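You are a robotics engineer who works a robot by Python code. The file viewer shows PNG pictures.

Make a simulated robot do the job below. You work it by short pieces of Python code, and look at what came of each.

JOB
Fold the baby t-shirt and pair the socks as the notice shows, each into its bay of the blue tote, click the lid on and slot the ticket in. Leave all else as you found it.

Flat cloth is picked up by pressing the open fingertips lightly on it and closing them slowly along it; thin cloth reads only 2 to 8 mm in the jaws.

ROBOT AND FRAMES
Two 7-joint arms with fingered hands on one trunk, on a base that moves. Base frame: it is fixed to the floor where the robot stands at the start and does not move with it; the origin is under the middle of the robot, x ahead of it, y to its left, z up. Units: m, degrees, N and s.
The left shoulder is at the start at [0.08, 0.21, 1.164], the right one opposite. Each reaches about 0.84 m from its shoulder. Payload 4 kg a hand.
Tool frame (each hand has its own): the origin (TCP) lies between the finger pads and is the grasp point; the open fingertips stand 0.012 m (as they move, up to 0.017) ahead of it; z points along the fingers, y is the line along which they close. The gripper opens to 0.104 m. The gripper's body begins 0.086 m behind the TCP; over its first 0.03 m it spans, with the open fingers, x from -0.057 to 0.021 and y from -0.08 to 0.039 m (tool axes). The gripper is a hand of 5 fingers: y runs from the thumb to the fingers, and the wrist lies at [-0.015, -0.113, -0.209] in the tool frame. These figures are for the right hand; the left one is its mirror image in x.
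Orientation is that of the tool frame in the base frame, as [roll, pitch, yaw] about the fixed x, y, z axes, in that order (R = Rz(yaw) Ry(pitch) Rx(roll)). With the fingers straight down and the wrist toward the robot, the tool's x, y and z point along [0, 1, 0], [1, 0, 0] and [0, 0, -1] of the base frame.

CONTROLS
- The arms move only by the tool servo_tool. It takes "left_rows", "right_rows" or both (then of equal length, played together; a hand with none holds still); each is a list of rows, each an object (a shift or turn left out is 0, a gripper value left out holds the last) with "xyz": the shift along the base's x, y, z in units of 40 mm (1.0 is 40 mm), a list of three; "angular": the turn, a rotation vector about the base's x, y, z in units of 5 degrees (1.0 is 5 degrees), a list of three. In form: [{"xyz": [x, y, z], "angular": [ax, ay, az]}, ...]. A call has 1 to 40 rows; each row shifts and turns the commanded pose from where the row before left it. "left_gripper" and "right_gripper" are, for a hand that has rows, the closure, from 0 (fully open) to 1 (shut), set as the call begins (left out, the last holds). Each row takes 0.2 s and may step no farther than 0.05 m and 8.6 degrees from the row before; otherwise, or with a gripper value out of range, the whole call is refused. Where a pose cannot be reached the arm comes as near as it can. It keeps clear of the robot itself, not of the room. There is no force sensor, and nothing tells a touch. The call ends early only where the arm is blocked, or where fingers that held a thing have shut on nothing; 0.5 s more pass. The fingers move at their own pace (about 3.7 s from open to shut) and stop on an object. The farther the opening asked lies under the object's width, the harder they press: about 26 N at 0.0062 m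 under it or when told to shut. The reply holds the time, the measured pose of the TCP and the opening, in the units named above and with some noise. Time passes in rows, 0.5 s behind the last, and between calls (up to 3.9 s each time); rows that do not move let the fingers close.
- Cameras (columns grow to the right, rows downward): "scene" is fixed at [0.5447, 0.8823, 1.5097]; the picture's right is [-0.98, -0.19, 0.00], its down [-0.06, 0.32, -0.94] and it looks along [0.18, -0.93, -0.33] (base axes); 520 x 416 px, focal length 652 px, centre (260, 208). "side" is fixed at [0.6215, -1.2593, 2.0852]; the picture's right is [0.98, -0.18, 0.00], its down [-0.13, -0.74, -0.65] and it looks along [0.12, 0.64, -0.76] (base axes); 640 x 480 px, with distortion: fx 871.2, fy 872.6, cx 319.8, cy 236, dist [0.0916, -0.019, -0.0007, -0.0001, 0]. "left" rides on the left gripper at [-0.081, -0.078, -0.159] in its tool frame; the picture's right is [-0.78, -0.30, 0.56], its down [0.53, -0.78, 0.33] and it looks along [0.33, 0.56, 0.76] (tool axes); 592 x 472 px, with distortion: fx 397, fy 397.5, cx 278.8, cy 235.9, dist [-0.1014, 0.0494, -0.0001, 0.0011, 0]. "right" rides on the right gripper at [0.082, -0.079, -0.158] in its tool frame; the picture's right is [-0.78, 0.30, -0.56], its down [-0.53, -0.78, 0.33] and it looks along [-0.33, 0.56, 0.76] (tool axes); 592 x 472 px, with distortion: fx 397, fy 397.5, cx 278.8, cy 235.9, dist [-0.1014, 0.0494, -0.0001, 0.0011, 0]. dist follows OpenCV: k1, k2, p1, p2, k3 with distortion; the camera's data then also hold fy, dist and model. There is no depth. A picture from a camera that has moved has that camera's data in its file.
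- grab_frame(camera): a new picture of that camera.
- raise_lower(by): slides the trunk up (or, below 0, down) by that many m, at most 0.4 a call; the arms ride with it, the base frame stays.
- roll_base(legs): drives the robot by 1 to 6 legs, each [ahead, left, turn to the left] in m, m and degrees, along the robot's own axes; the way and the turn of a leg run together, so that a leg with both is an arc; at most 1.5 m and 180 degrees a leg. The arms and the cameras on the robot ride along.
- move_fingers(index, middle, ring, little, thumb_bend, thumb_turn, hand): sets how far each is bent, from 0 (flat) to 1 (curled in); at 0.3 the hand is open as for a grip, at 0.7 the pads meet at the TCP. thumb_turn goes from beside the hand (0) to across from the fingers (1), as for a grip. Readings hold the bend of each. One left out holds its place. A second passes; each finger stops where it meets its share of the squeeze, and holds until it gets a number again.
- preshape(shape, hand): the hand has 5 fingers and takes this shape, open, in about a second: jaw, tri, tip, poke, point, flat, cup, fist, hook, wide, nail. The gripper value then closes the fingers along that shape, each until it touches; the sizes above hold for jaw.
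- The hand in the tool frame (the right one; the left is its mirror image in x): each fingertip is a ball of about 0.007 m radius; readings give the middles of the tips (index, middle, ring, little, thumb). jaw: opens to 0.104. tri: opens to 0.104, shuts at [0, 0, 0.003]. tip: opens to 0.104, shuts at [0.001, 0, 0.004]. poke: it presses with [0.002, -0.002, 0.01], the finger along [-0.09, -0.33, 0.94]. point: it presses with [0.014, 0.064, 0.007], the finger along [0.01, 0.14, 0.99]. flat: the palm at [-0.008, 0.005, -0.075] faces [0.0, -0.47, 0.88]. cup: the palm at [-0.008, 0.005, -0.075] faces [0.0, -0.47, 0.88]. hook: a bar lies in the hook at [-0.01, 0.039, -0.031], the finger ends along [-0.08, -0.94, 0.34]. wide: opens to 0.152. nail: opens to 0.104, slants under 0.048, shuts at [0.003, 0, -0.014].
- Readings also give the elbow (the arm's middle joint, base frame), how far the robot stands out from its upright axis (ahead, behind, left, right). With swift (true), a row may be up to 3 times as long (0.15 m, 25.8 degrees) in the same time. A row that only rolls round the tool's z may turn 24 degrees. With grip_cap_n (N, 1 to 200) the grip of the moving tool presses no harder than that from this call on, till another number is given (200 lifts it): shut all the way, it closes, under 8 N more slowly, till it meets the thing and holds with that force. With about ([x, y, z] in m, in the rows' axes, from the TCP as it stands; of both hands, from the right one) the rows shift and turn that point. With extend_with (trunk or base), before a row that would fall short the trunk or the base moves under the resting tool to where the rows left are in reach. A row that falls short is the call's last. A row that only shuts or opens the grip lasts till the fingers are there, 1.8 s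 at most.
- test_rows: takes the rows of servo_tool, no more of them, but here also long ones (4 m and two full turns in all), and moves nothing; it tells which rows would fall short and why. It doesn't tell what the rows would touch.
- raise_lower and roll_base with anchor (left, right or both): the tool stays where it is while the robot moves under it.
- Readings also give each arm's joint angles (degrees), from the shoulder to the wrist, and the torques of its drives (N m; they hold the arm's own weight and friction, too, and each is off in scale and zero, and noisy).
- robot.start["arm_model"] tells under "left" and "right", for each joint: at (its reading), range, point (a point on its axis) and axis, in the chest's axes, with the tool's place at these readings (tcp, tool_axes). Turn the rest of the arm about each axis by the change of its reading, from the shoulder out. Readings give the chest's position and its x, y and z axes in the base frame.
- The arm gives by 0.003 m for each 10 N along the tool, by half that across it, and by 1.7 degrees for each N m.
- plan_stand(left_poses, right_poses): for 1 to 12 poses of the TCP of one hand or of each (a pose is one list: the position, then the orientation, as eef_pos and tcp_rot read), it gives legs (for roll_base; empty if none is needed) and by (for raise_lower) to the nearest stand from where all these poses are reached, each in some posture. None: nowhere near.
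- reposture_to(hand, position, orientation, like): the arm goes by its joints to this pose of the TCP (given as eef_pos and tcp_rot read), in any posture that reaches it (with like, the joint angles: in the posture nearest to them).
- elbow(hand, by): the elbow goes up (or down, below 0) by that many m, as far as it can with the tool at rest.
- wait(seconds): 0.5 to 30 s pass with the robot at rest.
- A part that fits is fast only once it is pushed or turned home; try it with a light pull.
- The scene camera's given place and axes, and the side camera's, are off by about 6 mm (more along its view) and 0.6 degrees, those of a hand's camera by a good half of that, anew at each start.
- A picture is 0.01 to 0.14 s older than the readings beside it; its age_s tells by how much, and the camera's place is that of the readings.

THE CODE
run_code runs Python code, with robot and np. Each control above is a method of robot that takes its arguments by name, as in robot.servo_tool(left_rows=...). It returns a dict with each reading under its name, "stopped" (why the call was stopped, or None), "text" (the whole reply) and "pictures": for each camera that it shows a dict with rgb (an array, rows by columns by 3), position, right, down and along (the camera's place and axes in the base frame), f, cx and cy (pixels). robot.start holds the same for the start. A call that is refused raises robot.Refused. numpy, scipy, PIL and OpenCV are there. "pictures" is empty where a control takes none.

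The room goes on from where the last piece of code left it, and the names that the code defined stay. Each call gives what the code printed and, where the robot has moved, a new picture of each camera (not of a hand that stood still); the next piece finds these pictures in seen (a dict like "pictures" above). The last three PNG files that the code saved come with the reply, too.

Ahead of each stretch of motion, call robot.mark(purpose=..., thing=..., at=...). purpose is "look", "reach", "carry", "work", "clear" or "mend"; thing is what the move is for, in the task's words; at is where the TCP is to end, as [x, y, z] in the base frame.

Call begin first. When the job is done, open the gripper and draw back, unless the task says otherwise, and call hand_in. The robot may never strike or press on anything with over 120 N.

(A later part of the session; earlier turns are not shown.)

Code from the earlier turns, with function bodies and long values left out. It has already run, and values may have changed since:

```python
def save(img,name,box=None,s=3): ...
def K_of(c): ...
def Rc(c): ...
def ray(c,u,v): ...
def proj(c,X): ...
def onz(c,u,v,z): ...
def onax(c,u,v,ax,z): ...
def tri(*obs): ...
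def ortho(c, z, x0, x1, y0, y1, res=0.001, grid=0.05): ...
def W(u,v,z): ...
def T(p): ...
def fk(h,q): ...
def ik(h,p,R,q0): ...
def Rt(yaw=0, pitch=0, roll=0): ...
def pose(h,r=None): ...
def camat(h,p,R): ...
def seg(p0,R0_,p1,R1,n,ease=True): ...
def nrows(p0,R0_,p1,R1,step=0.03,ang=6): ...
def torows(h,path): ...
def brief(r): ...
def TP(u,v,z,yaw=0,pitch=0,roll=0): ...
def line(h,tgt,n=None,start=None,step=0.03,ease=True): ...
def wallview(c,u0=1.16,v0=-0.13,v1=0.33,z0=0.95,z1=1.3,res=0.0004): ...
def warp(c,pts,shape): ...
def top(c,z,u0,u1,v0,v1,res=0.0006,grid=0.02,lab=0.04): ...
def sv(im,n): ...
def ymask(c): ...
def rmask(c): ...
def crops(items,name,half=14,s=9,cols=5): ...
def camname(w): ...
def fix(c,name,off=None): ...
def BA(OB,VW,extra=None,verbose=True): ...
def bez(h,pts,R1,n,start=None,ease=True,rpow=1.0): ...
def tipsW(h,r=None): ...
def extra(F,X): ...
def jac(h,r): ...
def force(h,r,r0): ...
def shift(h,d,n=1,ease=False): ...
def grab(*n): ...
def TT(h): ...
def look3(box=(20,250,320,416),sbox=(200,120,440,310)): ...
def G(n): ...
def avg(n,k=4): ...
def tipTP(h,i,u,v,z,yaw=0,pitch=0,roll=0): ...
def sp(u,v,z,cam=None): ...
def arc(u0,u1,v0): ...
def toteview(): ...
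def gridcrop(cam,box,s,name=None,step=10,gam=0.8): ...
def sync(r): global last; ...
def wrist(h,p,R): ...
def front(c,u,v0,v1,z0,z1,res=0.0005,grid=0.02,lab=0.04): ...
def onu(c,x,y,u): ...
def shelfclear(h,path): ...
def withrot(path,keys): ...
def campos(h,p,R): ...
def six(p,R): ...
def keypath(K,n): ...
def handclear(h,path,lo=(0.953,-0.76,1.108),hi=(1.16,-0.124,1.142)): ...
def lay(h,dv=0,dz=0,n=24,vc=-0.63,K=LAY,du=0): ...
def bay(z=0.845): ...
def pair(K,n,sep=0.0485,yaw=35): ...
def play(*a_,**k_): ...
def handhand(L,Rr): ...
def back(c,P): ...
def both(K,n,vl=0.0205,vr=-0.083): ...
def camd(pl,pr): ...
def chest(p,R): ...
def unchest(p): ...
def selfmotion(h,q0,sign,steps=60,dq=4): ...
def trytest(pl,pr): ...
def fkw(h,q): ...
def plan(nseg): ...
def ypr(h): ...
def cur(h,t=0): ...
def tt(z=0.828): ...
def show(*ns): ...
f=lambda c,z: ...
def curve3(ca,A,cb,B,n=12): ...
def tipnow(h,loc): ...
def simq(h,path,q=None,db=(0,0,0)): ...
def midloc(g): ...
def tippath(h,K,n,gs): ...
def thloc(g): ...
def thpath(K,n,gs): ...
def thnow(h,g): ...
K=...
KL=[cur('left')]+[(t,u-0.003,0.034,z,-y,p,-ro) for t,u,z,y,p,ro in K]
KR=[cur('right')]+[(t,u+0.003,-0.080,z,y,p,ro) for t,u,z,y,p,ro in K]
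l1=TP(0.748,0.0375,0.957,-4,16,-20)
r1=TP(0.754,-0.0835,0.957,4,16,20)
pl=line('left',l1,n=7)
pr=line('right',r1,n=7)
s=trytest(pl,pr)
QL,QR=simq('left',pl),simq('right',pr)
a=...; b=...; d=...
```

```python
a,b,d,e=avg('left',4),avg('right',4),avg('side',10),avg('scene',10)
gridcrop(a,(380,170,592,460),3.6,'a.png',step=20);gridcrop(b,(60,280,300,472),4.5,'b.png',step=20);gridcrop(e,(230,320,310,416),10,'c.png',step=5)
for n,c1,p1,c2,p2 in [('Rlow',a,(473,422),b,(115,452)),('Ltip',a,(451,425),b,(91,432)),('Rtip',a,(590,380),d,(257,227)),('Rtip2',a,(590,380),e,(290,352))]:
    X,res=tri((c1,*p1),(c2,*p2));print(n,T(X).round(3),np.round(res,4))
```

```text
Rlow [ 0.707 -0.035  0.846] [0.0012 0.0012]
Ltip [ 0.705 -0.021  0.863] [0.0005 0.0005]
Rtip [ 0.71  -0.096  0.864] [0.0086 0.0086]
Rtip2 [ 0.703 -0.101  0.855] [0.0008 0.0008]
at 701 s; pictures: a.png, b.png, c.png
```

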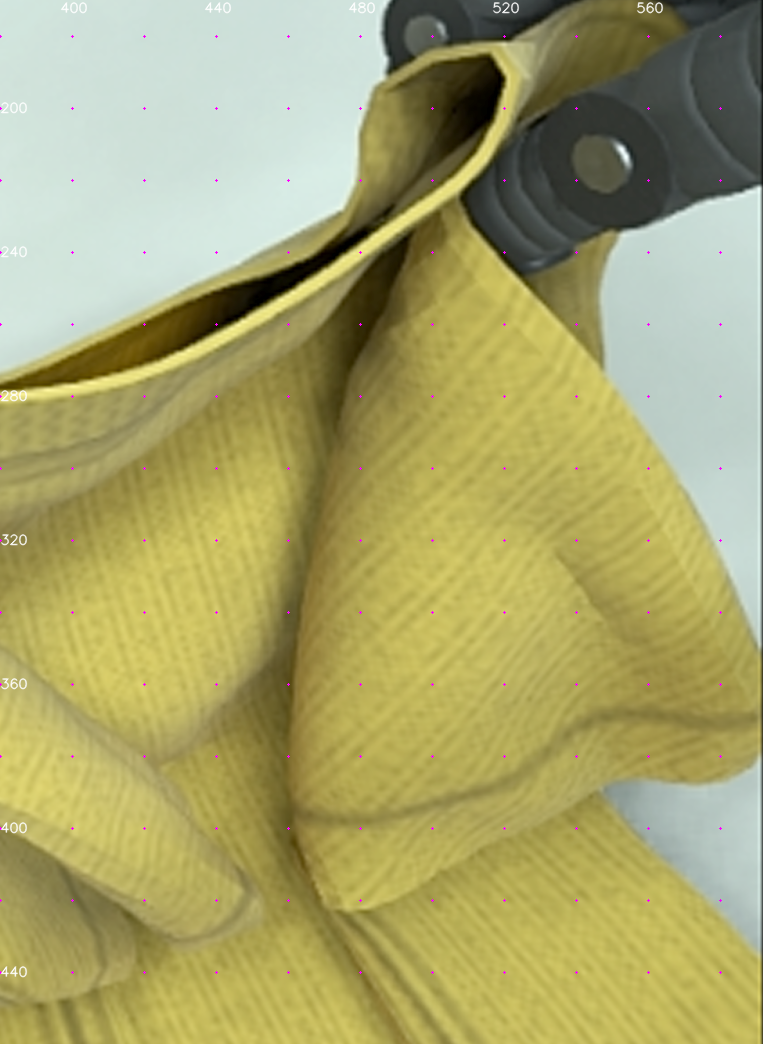

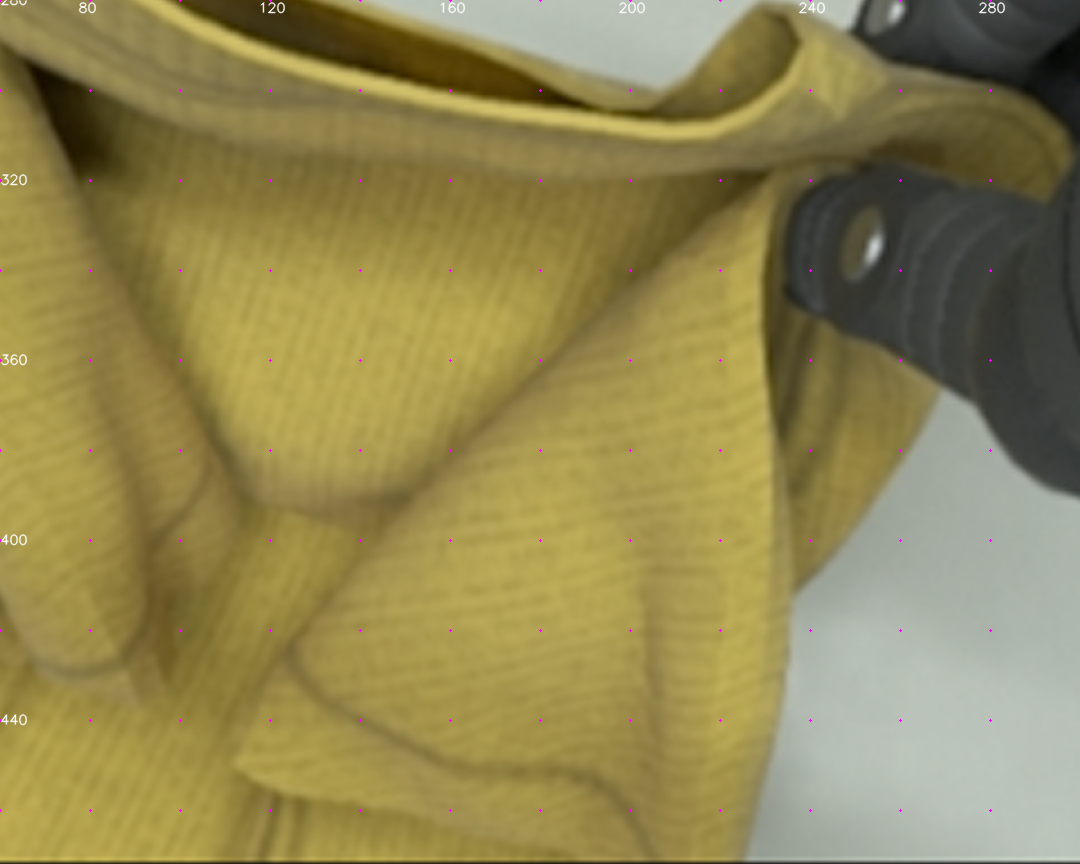

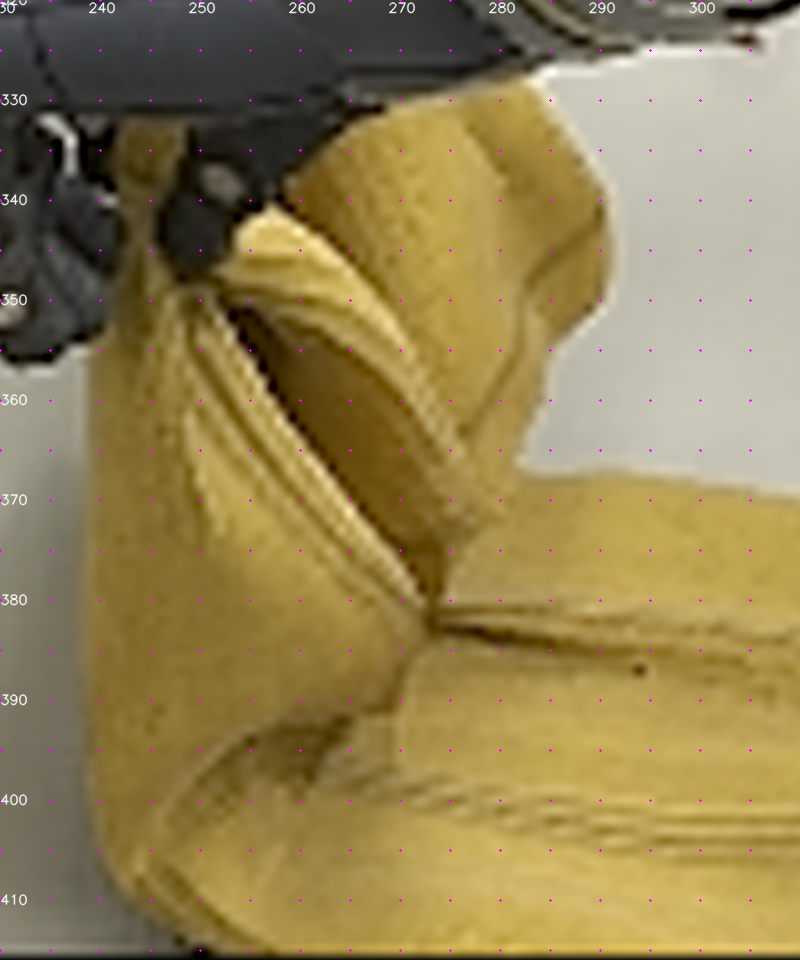

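```python
l1=TP(0.708,0.051,0.948,-8,24,-16);r1=TP(0.713,-0.058,0.950,14,24,9)
pl=bez('left',[W(0.738,0.052,0.958),l1[0]],l1[1],8);pr=bez('right',[W(0.744,-0.058,0.960),r1[0]],r1[1],8)
s=trytest(pl,pr);print(s,camd(pl,pr),handhand(pl,pr))
def look3():
    global a,b,d,e
    a,b,d,e=avg('left',3),avg('right',3),avg('side',8),avg('scene',8)
    save(np.hstack([a['rgb'][100:472,200:592],b['rgb'][100:472,0:392]]),'c.png',None,1.8)
    gridcrop(e,(225,300,385,416),7,'b.png',step=10);gridcrop(d,(155,130,295,260),7,'a.png',step=5)
if 'every' in s and camd(pl,pr)>0.05:
    r=play(left=pl,right=pr);look3()
```

```text
every row is in reach 0.054 -0.004
t=702.8 stopped=None
 left T=[0.7079 0.0523 0.9481] cmd=[0.708 0.051 0.948] gap=0.0 elbowT=[0.302 0.315 1.002] q=[23.6, 65.7, -63.1, 69.7, 32.7, -46.0, 44.9]
 right T=[ 0.7139 -0.0573  0.9501] cmd=[ 0.713 -0.058  0.95 ] gap=0.0 elbowT=[ 0.319 -0.336  1.024] q=[18.7, 69.9, -65.8, 64.7, 36.2, -44.5, 38.4]
at 706 s; pictures: scene, right, left, side, c.png, b.png, a.png
```

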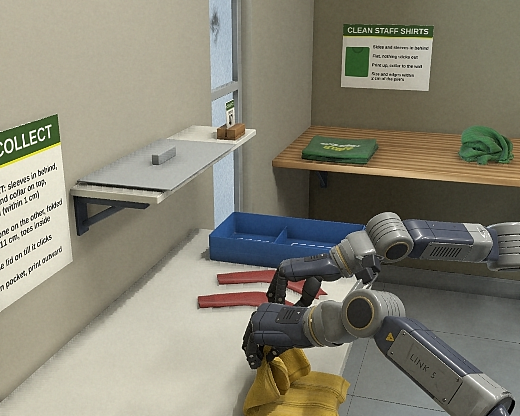

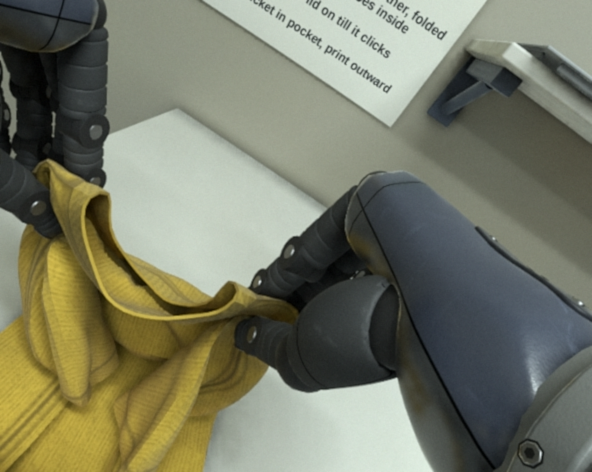

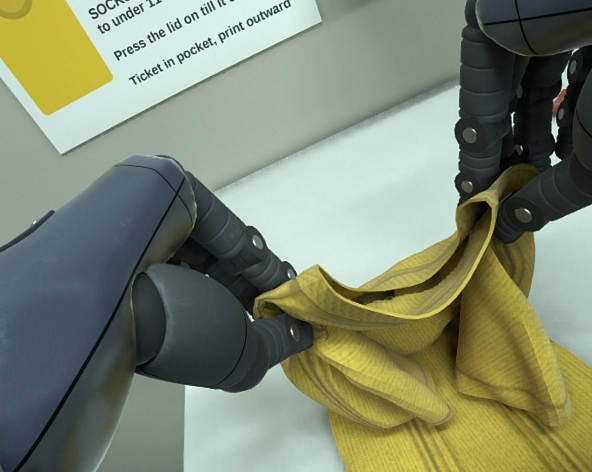

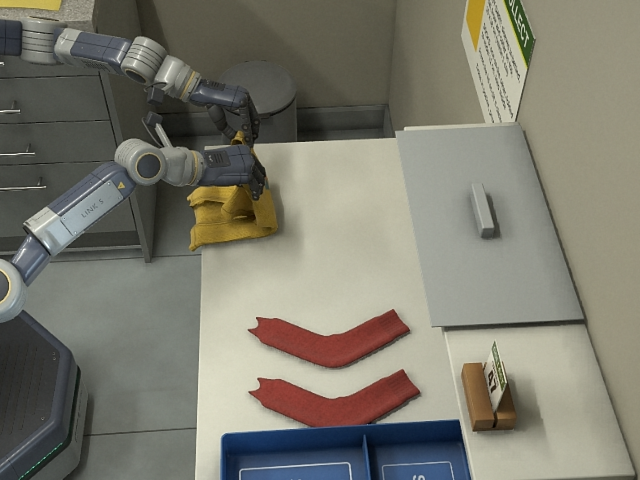

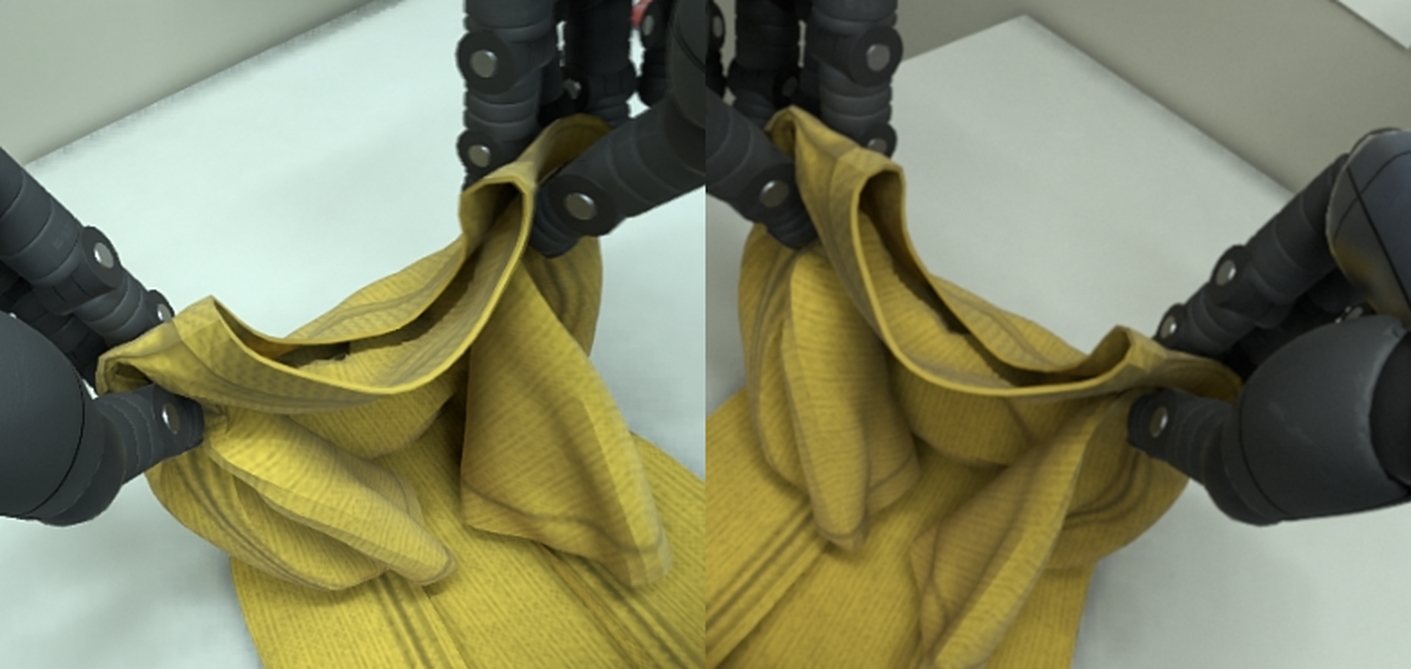

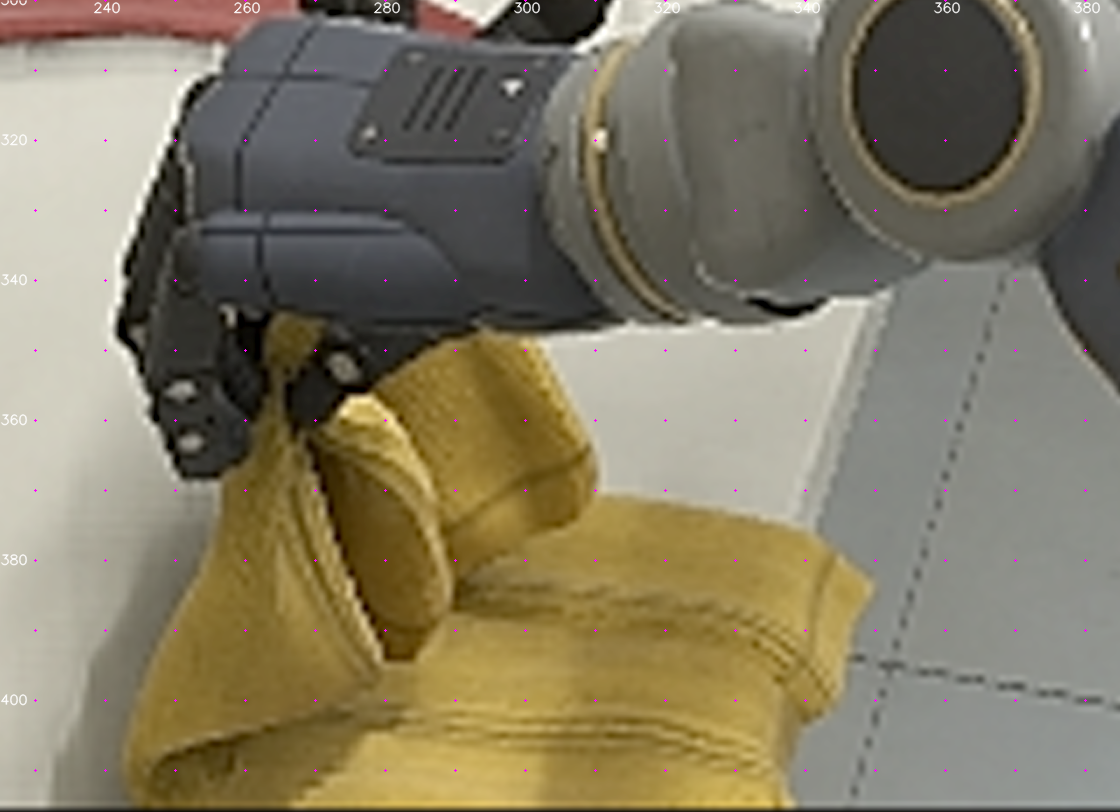

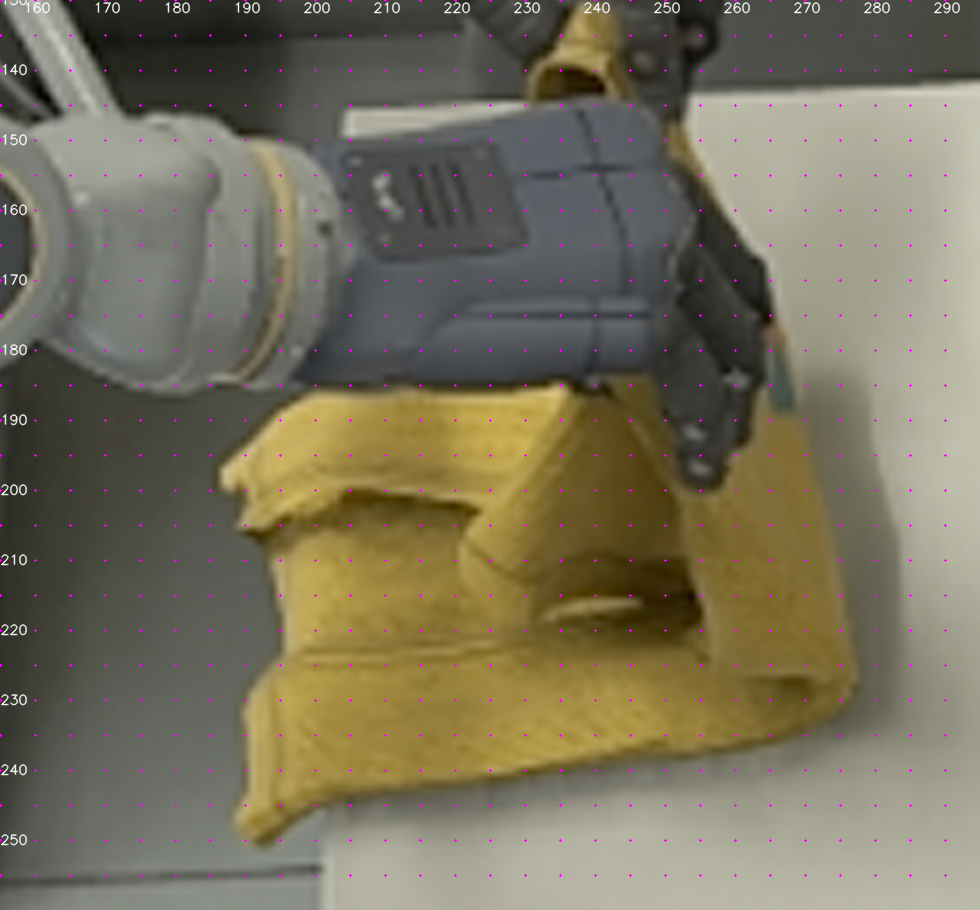

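```python
KL=[cur('left'),(4,0.682,0.052,0.924,-10,30,-15),(8,0.650,0.046,0.898,-14,40,-12),(13,0.612,0.037,0.868,-19,52,-8)]
KR=[cur('right'),(4,0.689,-0.062,0.926,14,30,10),(8,0.658,-0.074,0.899,15,40,10),(13,0.622,-0.082,0.868,19,52,8)]
pl=keypath(KL,13);pr=keypath(KR,13);s=trytest(pl,pr);print(s,camd(pl,pr),handhand(pl,pr))
QL,QR=simq('left',pl),simq('right',pr);print(QL[-1].round(0),QR[-1].round(0))
if 'every' in s and camd(pl,pr)>0.05:
    r=play(left=pl,right=pr);look3()
```

```text
every row is in reach 0.055 -0.002
[ 38.  21. -63.  87. -21. -10.  47.   0.] [ 37.  23. -62.  85. -19.  -9.  47.   0.]
t=708.8 stopped=None
 left T=[0.6114 0.0375 0.8677] cmd=[0.612 0.037 0.868] gap=0.0 elbowT=[0.13  0.267 0.852] q=[37.9, 21.3, -62.8, 87.1, -21.5, -10.0, 48.1]
 right T=[ 0.6225 -0.0827  0.8677] cmd=[ 0.622 -0.082  0.868] gap=0.0 elbowT=[ 0.141 -0.313  0.857] q=[37.7, 24.3, -63.2, 84.7, -21.0, -9.1, 50.5]
at 709 s; pictures: scene, right, left, side, c.png, b.png, a.png
```

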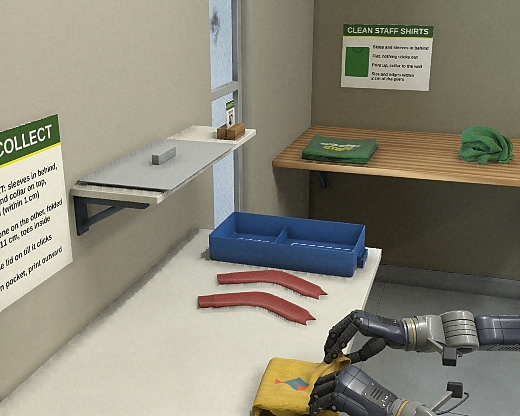

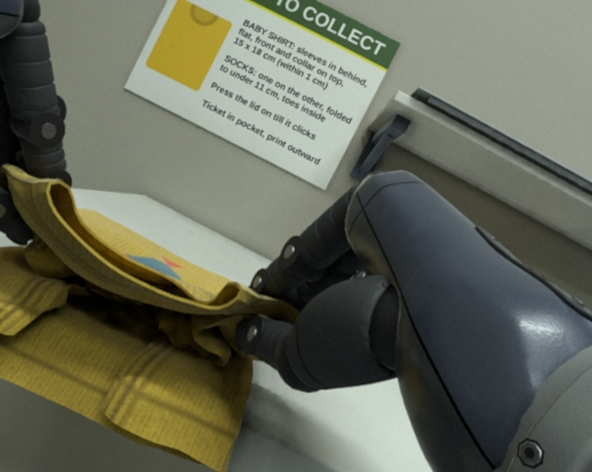

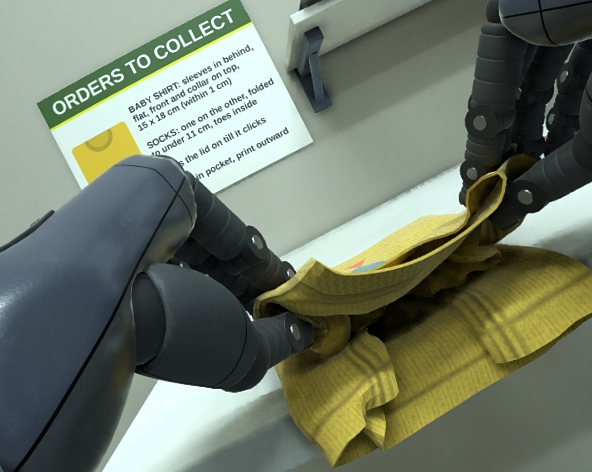

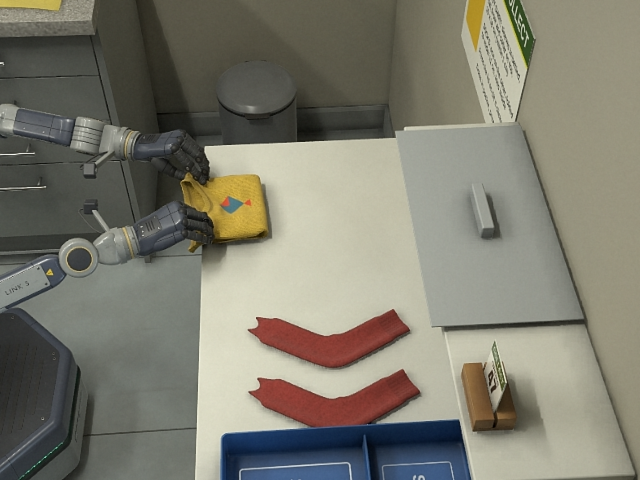

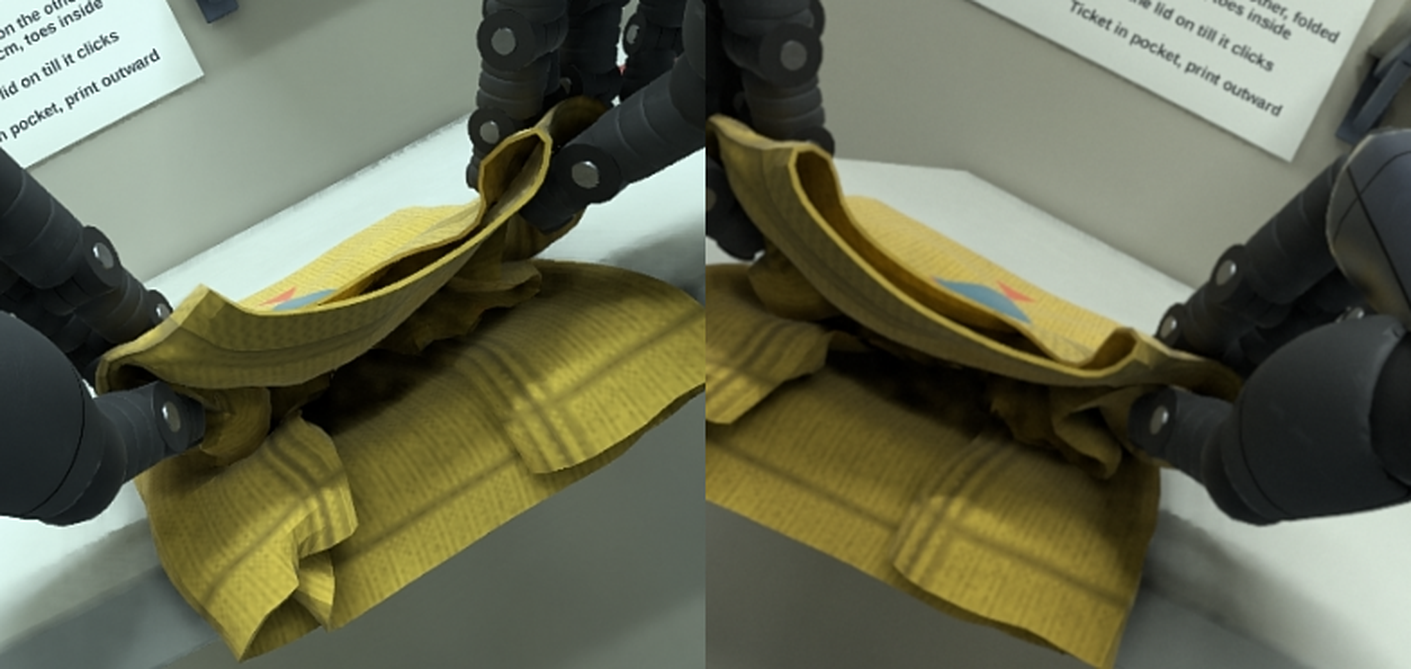

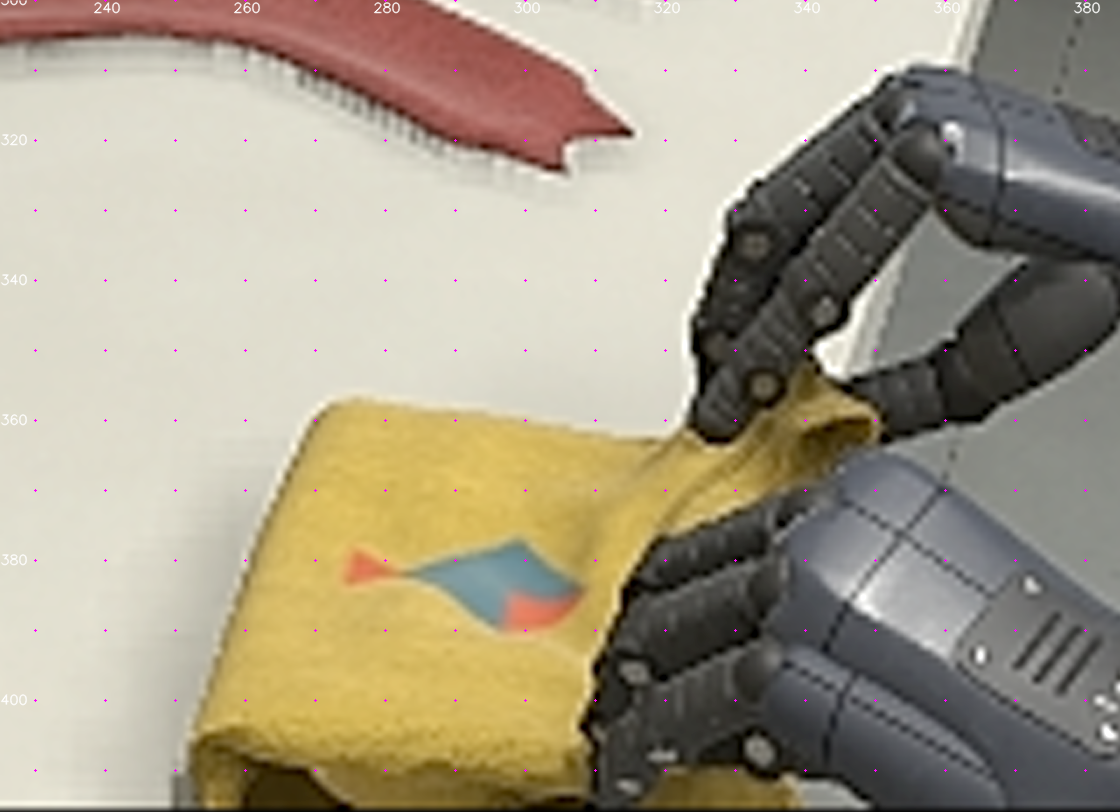

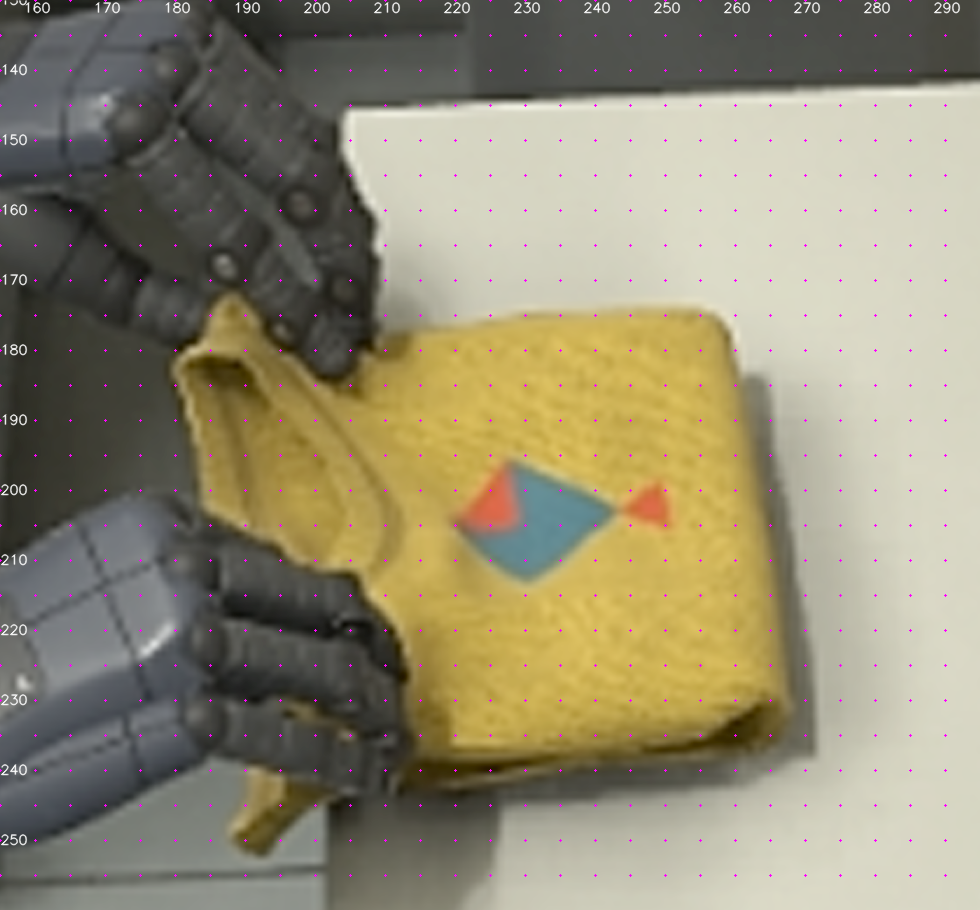

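```python
X,res=tri((d,243,203),(e,283,382));print('joint',T(X).round(4),res);zt=T(X)[2]
X,res=tri((d,227.7,195.5),(e,297,390));print('fishL',T(X).round(4),res)
X,res=tri((d,230,213.3),(e,299,377));print('fishR',T(X).round(4),res)
for p in((267.5,231),(263.7,202),(259,178)):print('apex',T(onz(d,*p,0.838)).round(3))
for n,p in(('head',(219.5,205)),('tail',(250.3,202))):print(n,T(onz(d,*p,zt)).round(3))
for p in((220,176.5),(240,174.3),(255,174.3)):print('left edge',T(onz(d,*p,0.848)).round(3))
for p in((220,242.5),(240,239.7),(262,237.5)):print('right edge low',T(onz(d,*p,0.826)).round(3))
for p in((220,237.5),(240,236.5),(252,236)):print('right edge top',T(onz(d,*p,0.842)).round(3))
for p in((255,404),(280,408),(300,411)):print('scene left',T(onz(e,*p,0.846)).round(3))
for p in((275,357),(300,360.5),(318,362.5)):print('scene right',T(onz(e,*p,0.846)).round(3))
print('hem',T(onz(d,191,252,0.803)).round(3),T(onz(a,335,467,0.803)).round(3))
sv(top(d,0.84,0.54,0.78,-0.13,0.09,res=0.00028),'a.png')
```

```text
joint [ 0.6924 -0.0144  0.848 ] [0.0002, 0.0002]
fishL [0.6627 0.0051 0.8505] [0.0001, 0.0001]
fishR [ 0.6683 -0.0388  0.8471] [0.0014, 0.0014]
apex [ 0.737 -0.081  0.838]
apex [ 0.732 -0.005  0.838]
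apex [0.725 0.062 0.838]
head [ 0.647 -0.017  0.848]
tail [ 0.706 -0.013  0.848]
left edge [0.647 0.061 0.848]
left edge [0.687 0.065 0.848]
left edge [0.717 0.063 0.848]
right edge low [ 0.647 -0.094  0.826]
right edge low [ 0.684 -0.089  0.826]
right edge low [ 0.726 -0.086  0.826]
right edge top [ 0.648 -0.095  0.842]
right edge top [ 0.685 -0.095  0.842]
right edge top [ 0.708 -0.095  0.842]
scene left [0.722 0.058 0.846]
scene left [0.679 0.056 0.846]
scene left [0.645 0.054 0.846]
scene right [ 0.729 -0.091  0.846]
scene right [ 0.681 -0.093  0.846]
scene right [ 0.648 -0.096  0.846]
hem [ 0.589 -0.094  0.803] [0.584 0.048 0.803]
at 709 s; pictures: a.png
```

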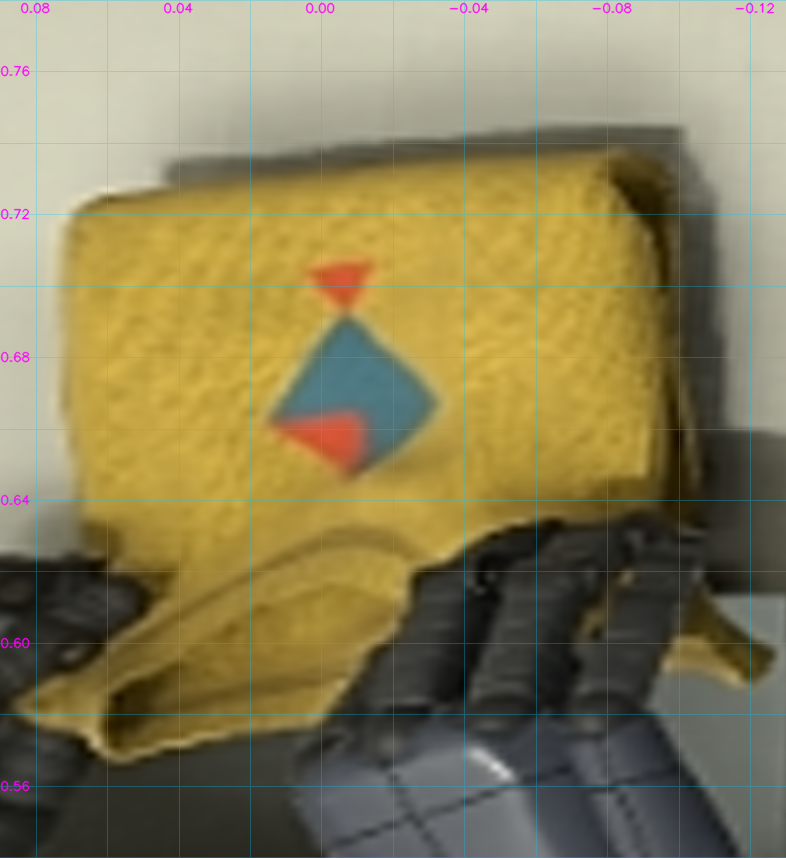

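```python
l1=TP(0.588,0.036,0.857,-21,59,-6);r1=TP(0.598,-0.082,0.857,21,59,6)
pl=line('left',l1,n=6);pr=line('right',r1,n=6);s=trytest(pl,pr);print(s,camd(pl,pr),handhand(pl,pr))
QL,QR=simq('left',pl),simq('right',pr);print(QL[-1].round(0),QR[-1].round(0))
if 'every' in s and camd(pl,pr)>0.05:
    r=play(left=pl,right=pr);look3()
    sv(top(d,0.84,0.52,0.76,-0.13,0.09,res=0.00028),'a.png')
```

```text
every row is in reach 0.09 0.033
[ 37.  10. -54.  86. -28.   5.  42.   0.] [ 36.  12. -53.  84. -28.   6.  44.   0.]
t=710.7 stopped=None
 left T=[0.5876 0.0367 0.8567] cmd=[0.588 0.036 0.857] gap=0.0 elbowT=[0.084 0.228 0.837] q=[36.4, 9.9, -53.8, 86.3, -28.8, 4.4, 43.1]
 right T=[ 0.5986 -0.0818  0.8568] cmd=[ 0.598 -0.082  0.857] gap=0.0 elbowT=[ 0.094 -0.271  0.839] q=[34.8, 12.3, -52.1, 84.0, -28.2, 5.6, 44.3]
at 712 s; pictures: scene, right, left, side, c.png, b.png, a.png
```

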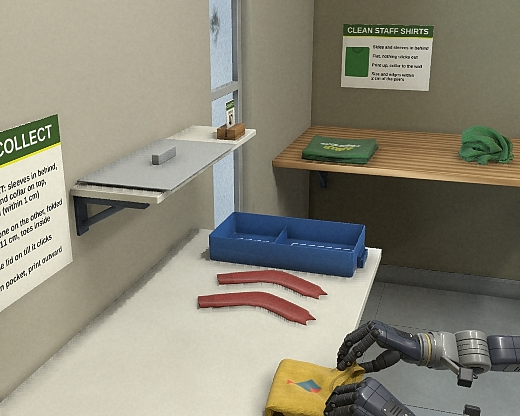

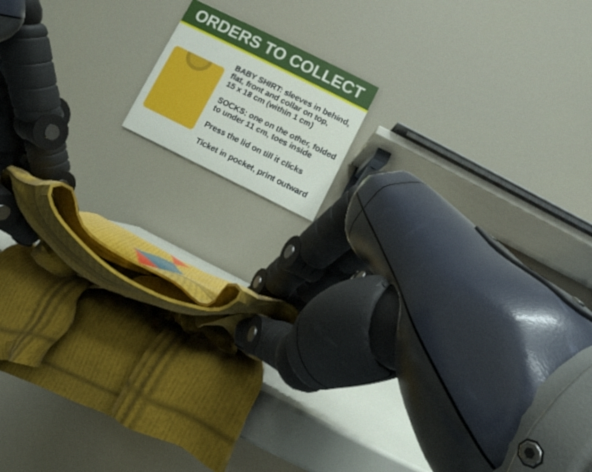

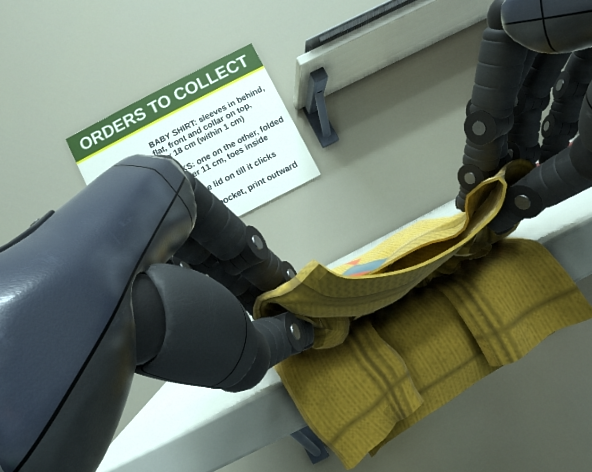

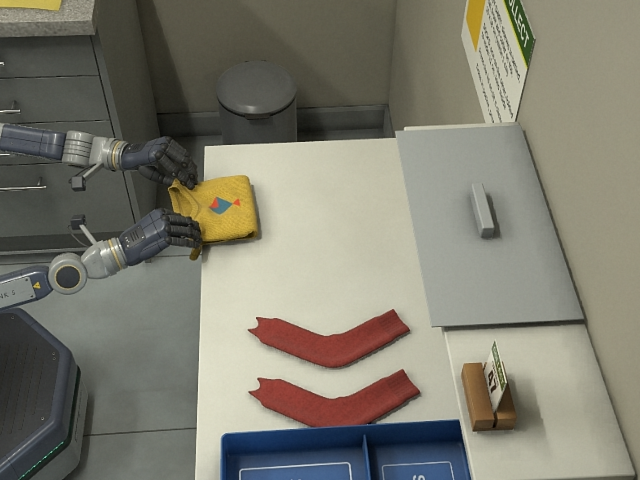

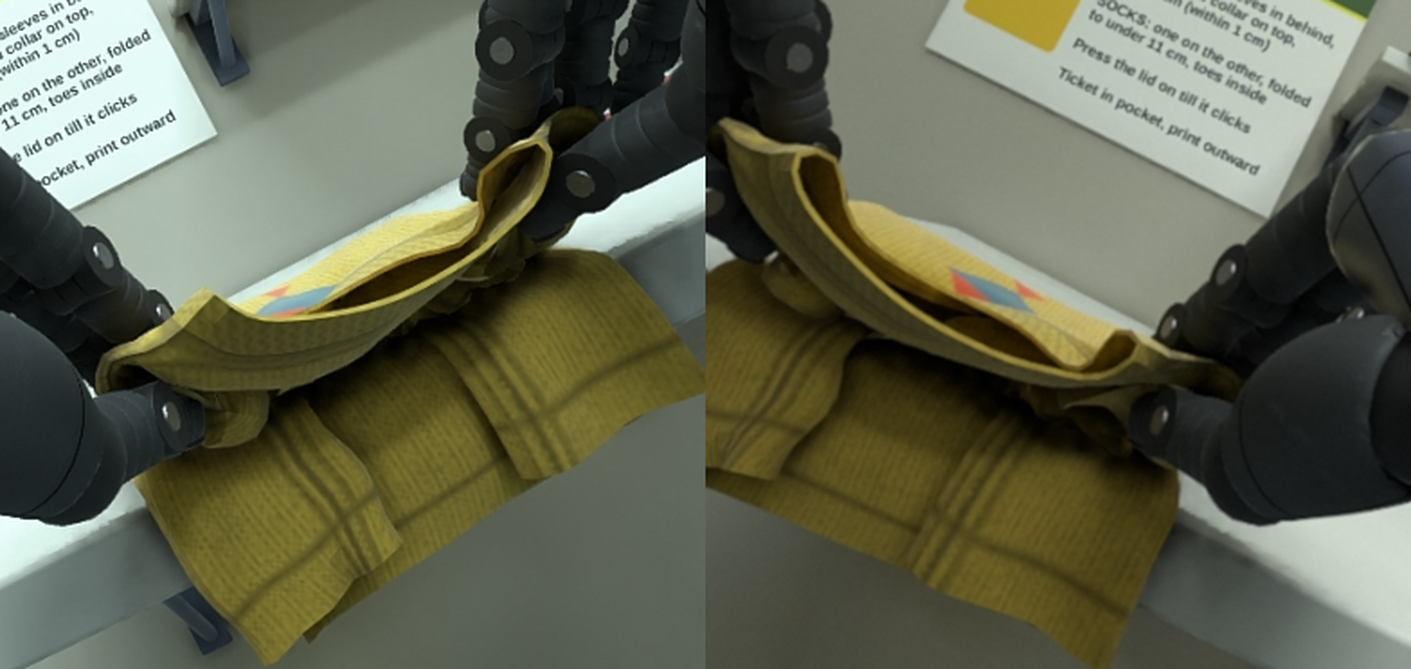

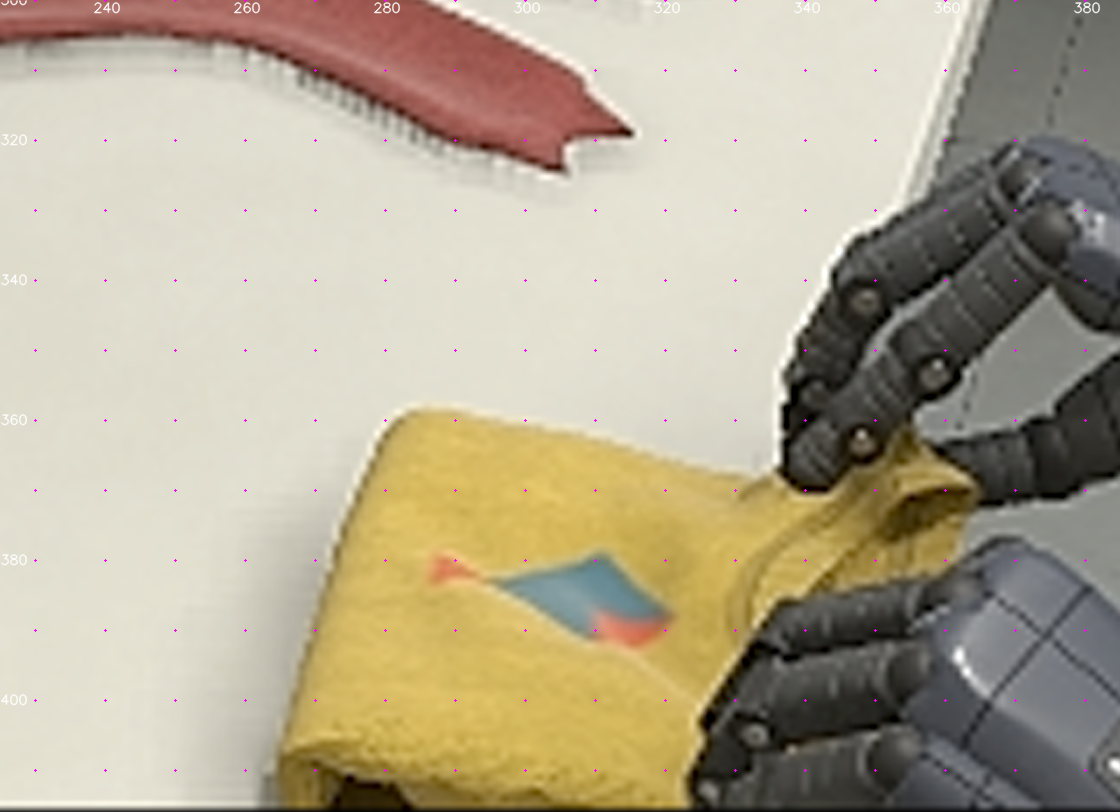

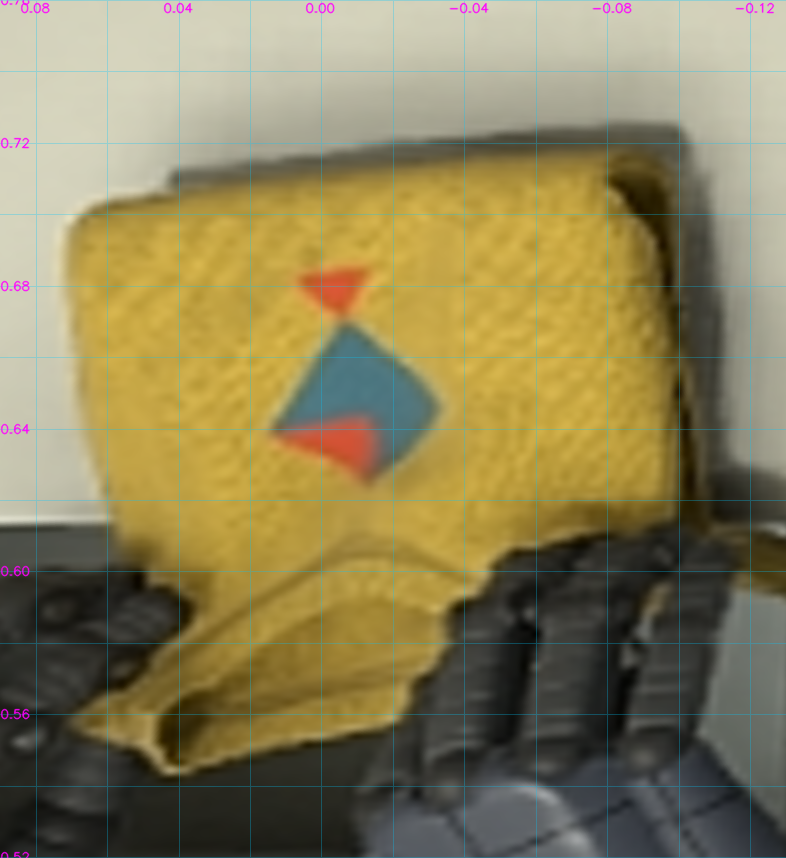

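```python
K=[(3,0.612,0.892,20,52,7),(6,0.626,0.920,18,44,9),(10,0.617,0.934,18,42,9)]
KL=[cur('left')]+[(t,u-0.005,0.038,z,-y,p,-ro) for t,u,z,y,p,ro in K]
KR=[cur('right')]+[(t,u+0.005,-0.079,z,y,p,ro) for t,u,z,y,p,ro in K]
pl=keypath(KL,10);pr=keypath(KR,10);s=trytest(pl,pr);print(s,camd(pl,pr),handhand(pl,pr))
a0,b0,d0=a,b,d
print('hem before',T(tri((a,351,470),(b,-10,360))[0]).round(3), T(tri((b,224,471),(d,193,260))[0]).round(3))
if 'every' in s and camd(pl,pr)>0.05:
    r=play(left=pl,right=pr);look3()
    save(np.hstack([d0['rgb'][150:275,160:280],d['rgb'][150:275,160:280]]),'a.png',None,6)
```

```text
every row is in reach 0.085 0.028
hem before [0.628 0.047 0.753] [ 0.591 -0.098  0.782]
t=714.1 stopped=None
 left T=[0.6117 0.039  0.9343] cmd=[0.612 0.038 0.934] gap=0.0 elbowT=[0.211 0.346 0.925] q=[41.1, 46.6, -76.9, 96.9, 0.2, -35.7, 54.9]
 right T=[ 0.6221 -0.0787  0.934 ] cmd=[ 0.622 -0.079  0.934] gap=0.0 elbowT=[ 0.216 -0.386  0.93 ] q=[40.2, 47.8, -76.3, 94.4, 1.3, -33.4, 54.9]
at 715 s; pictures: scene, right, left, side, c.png, b.png, a.png
```

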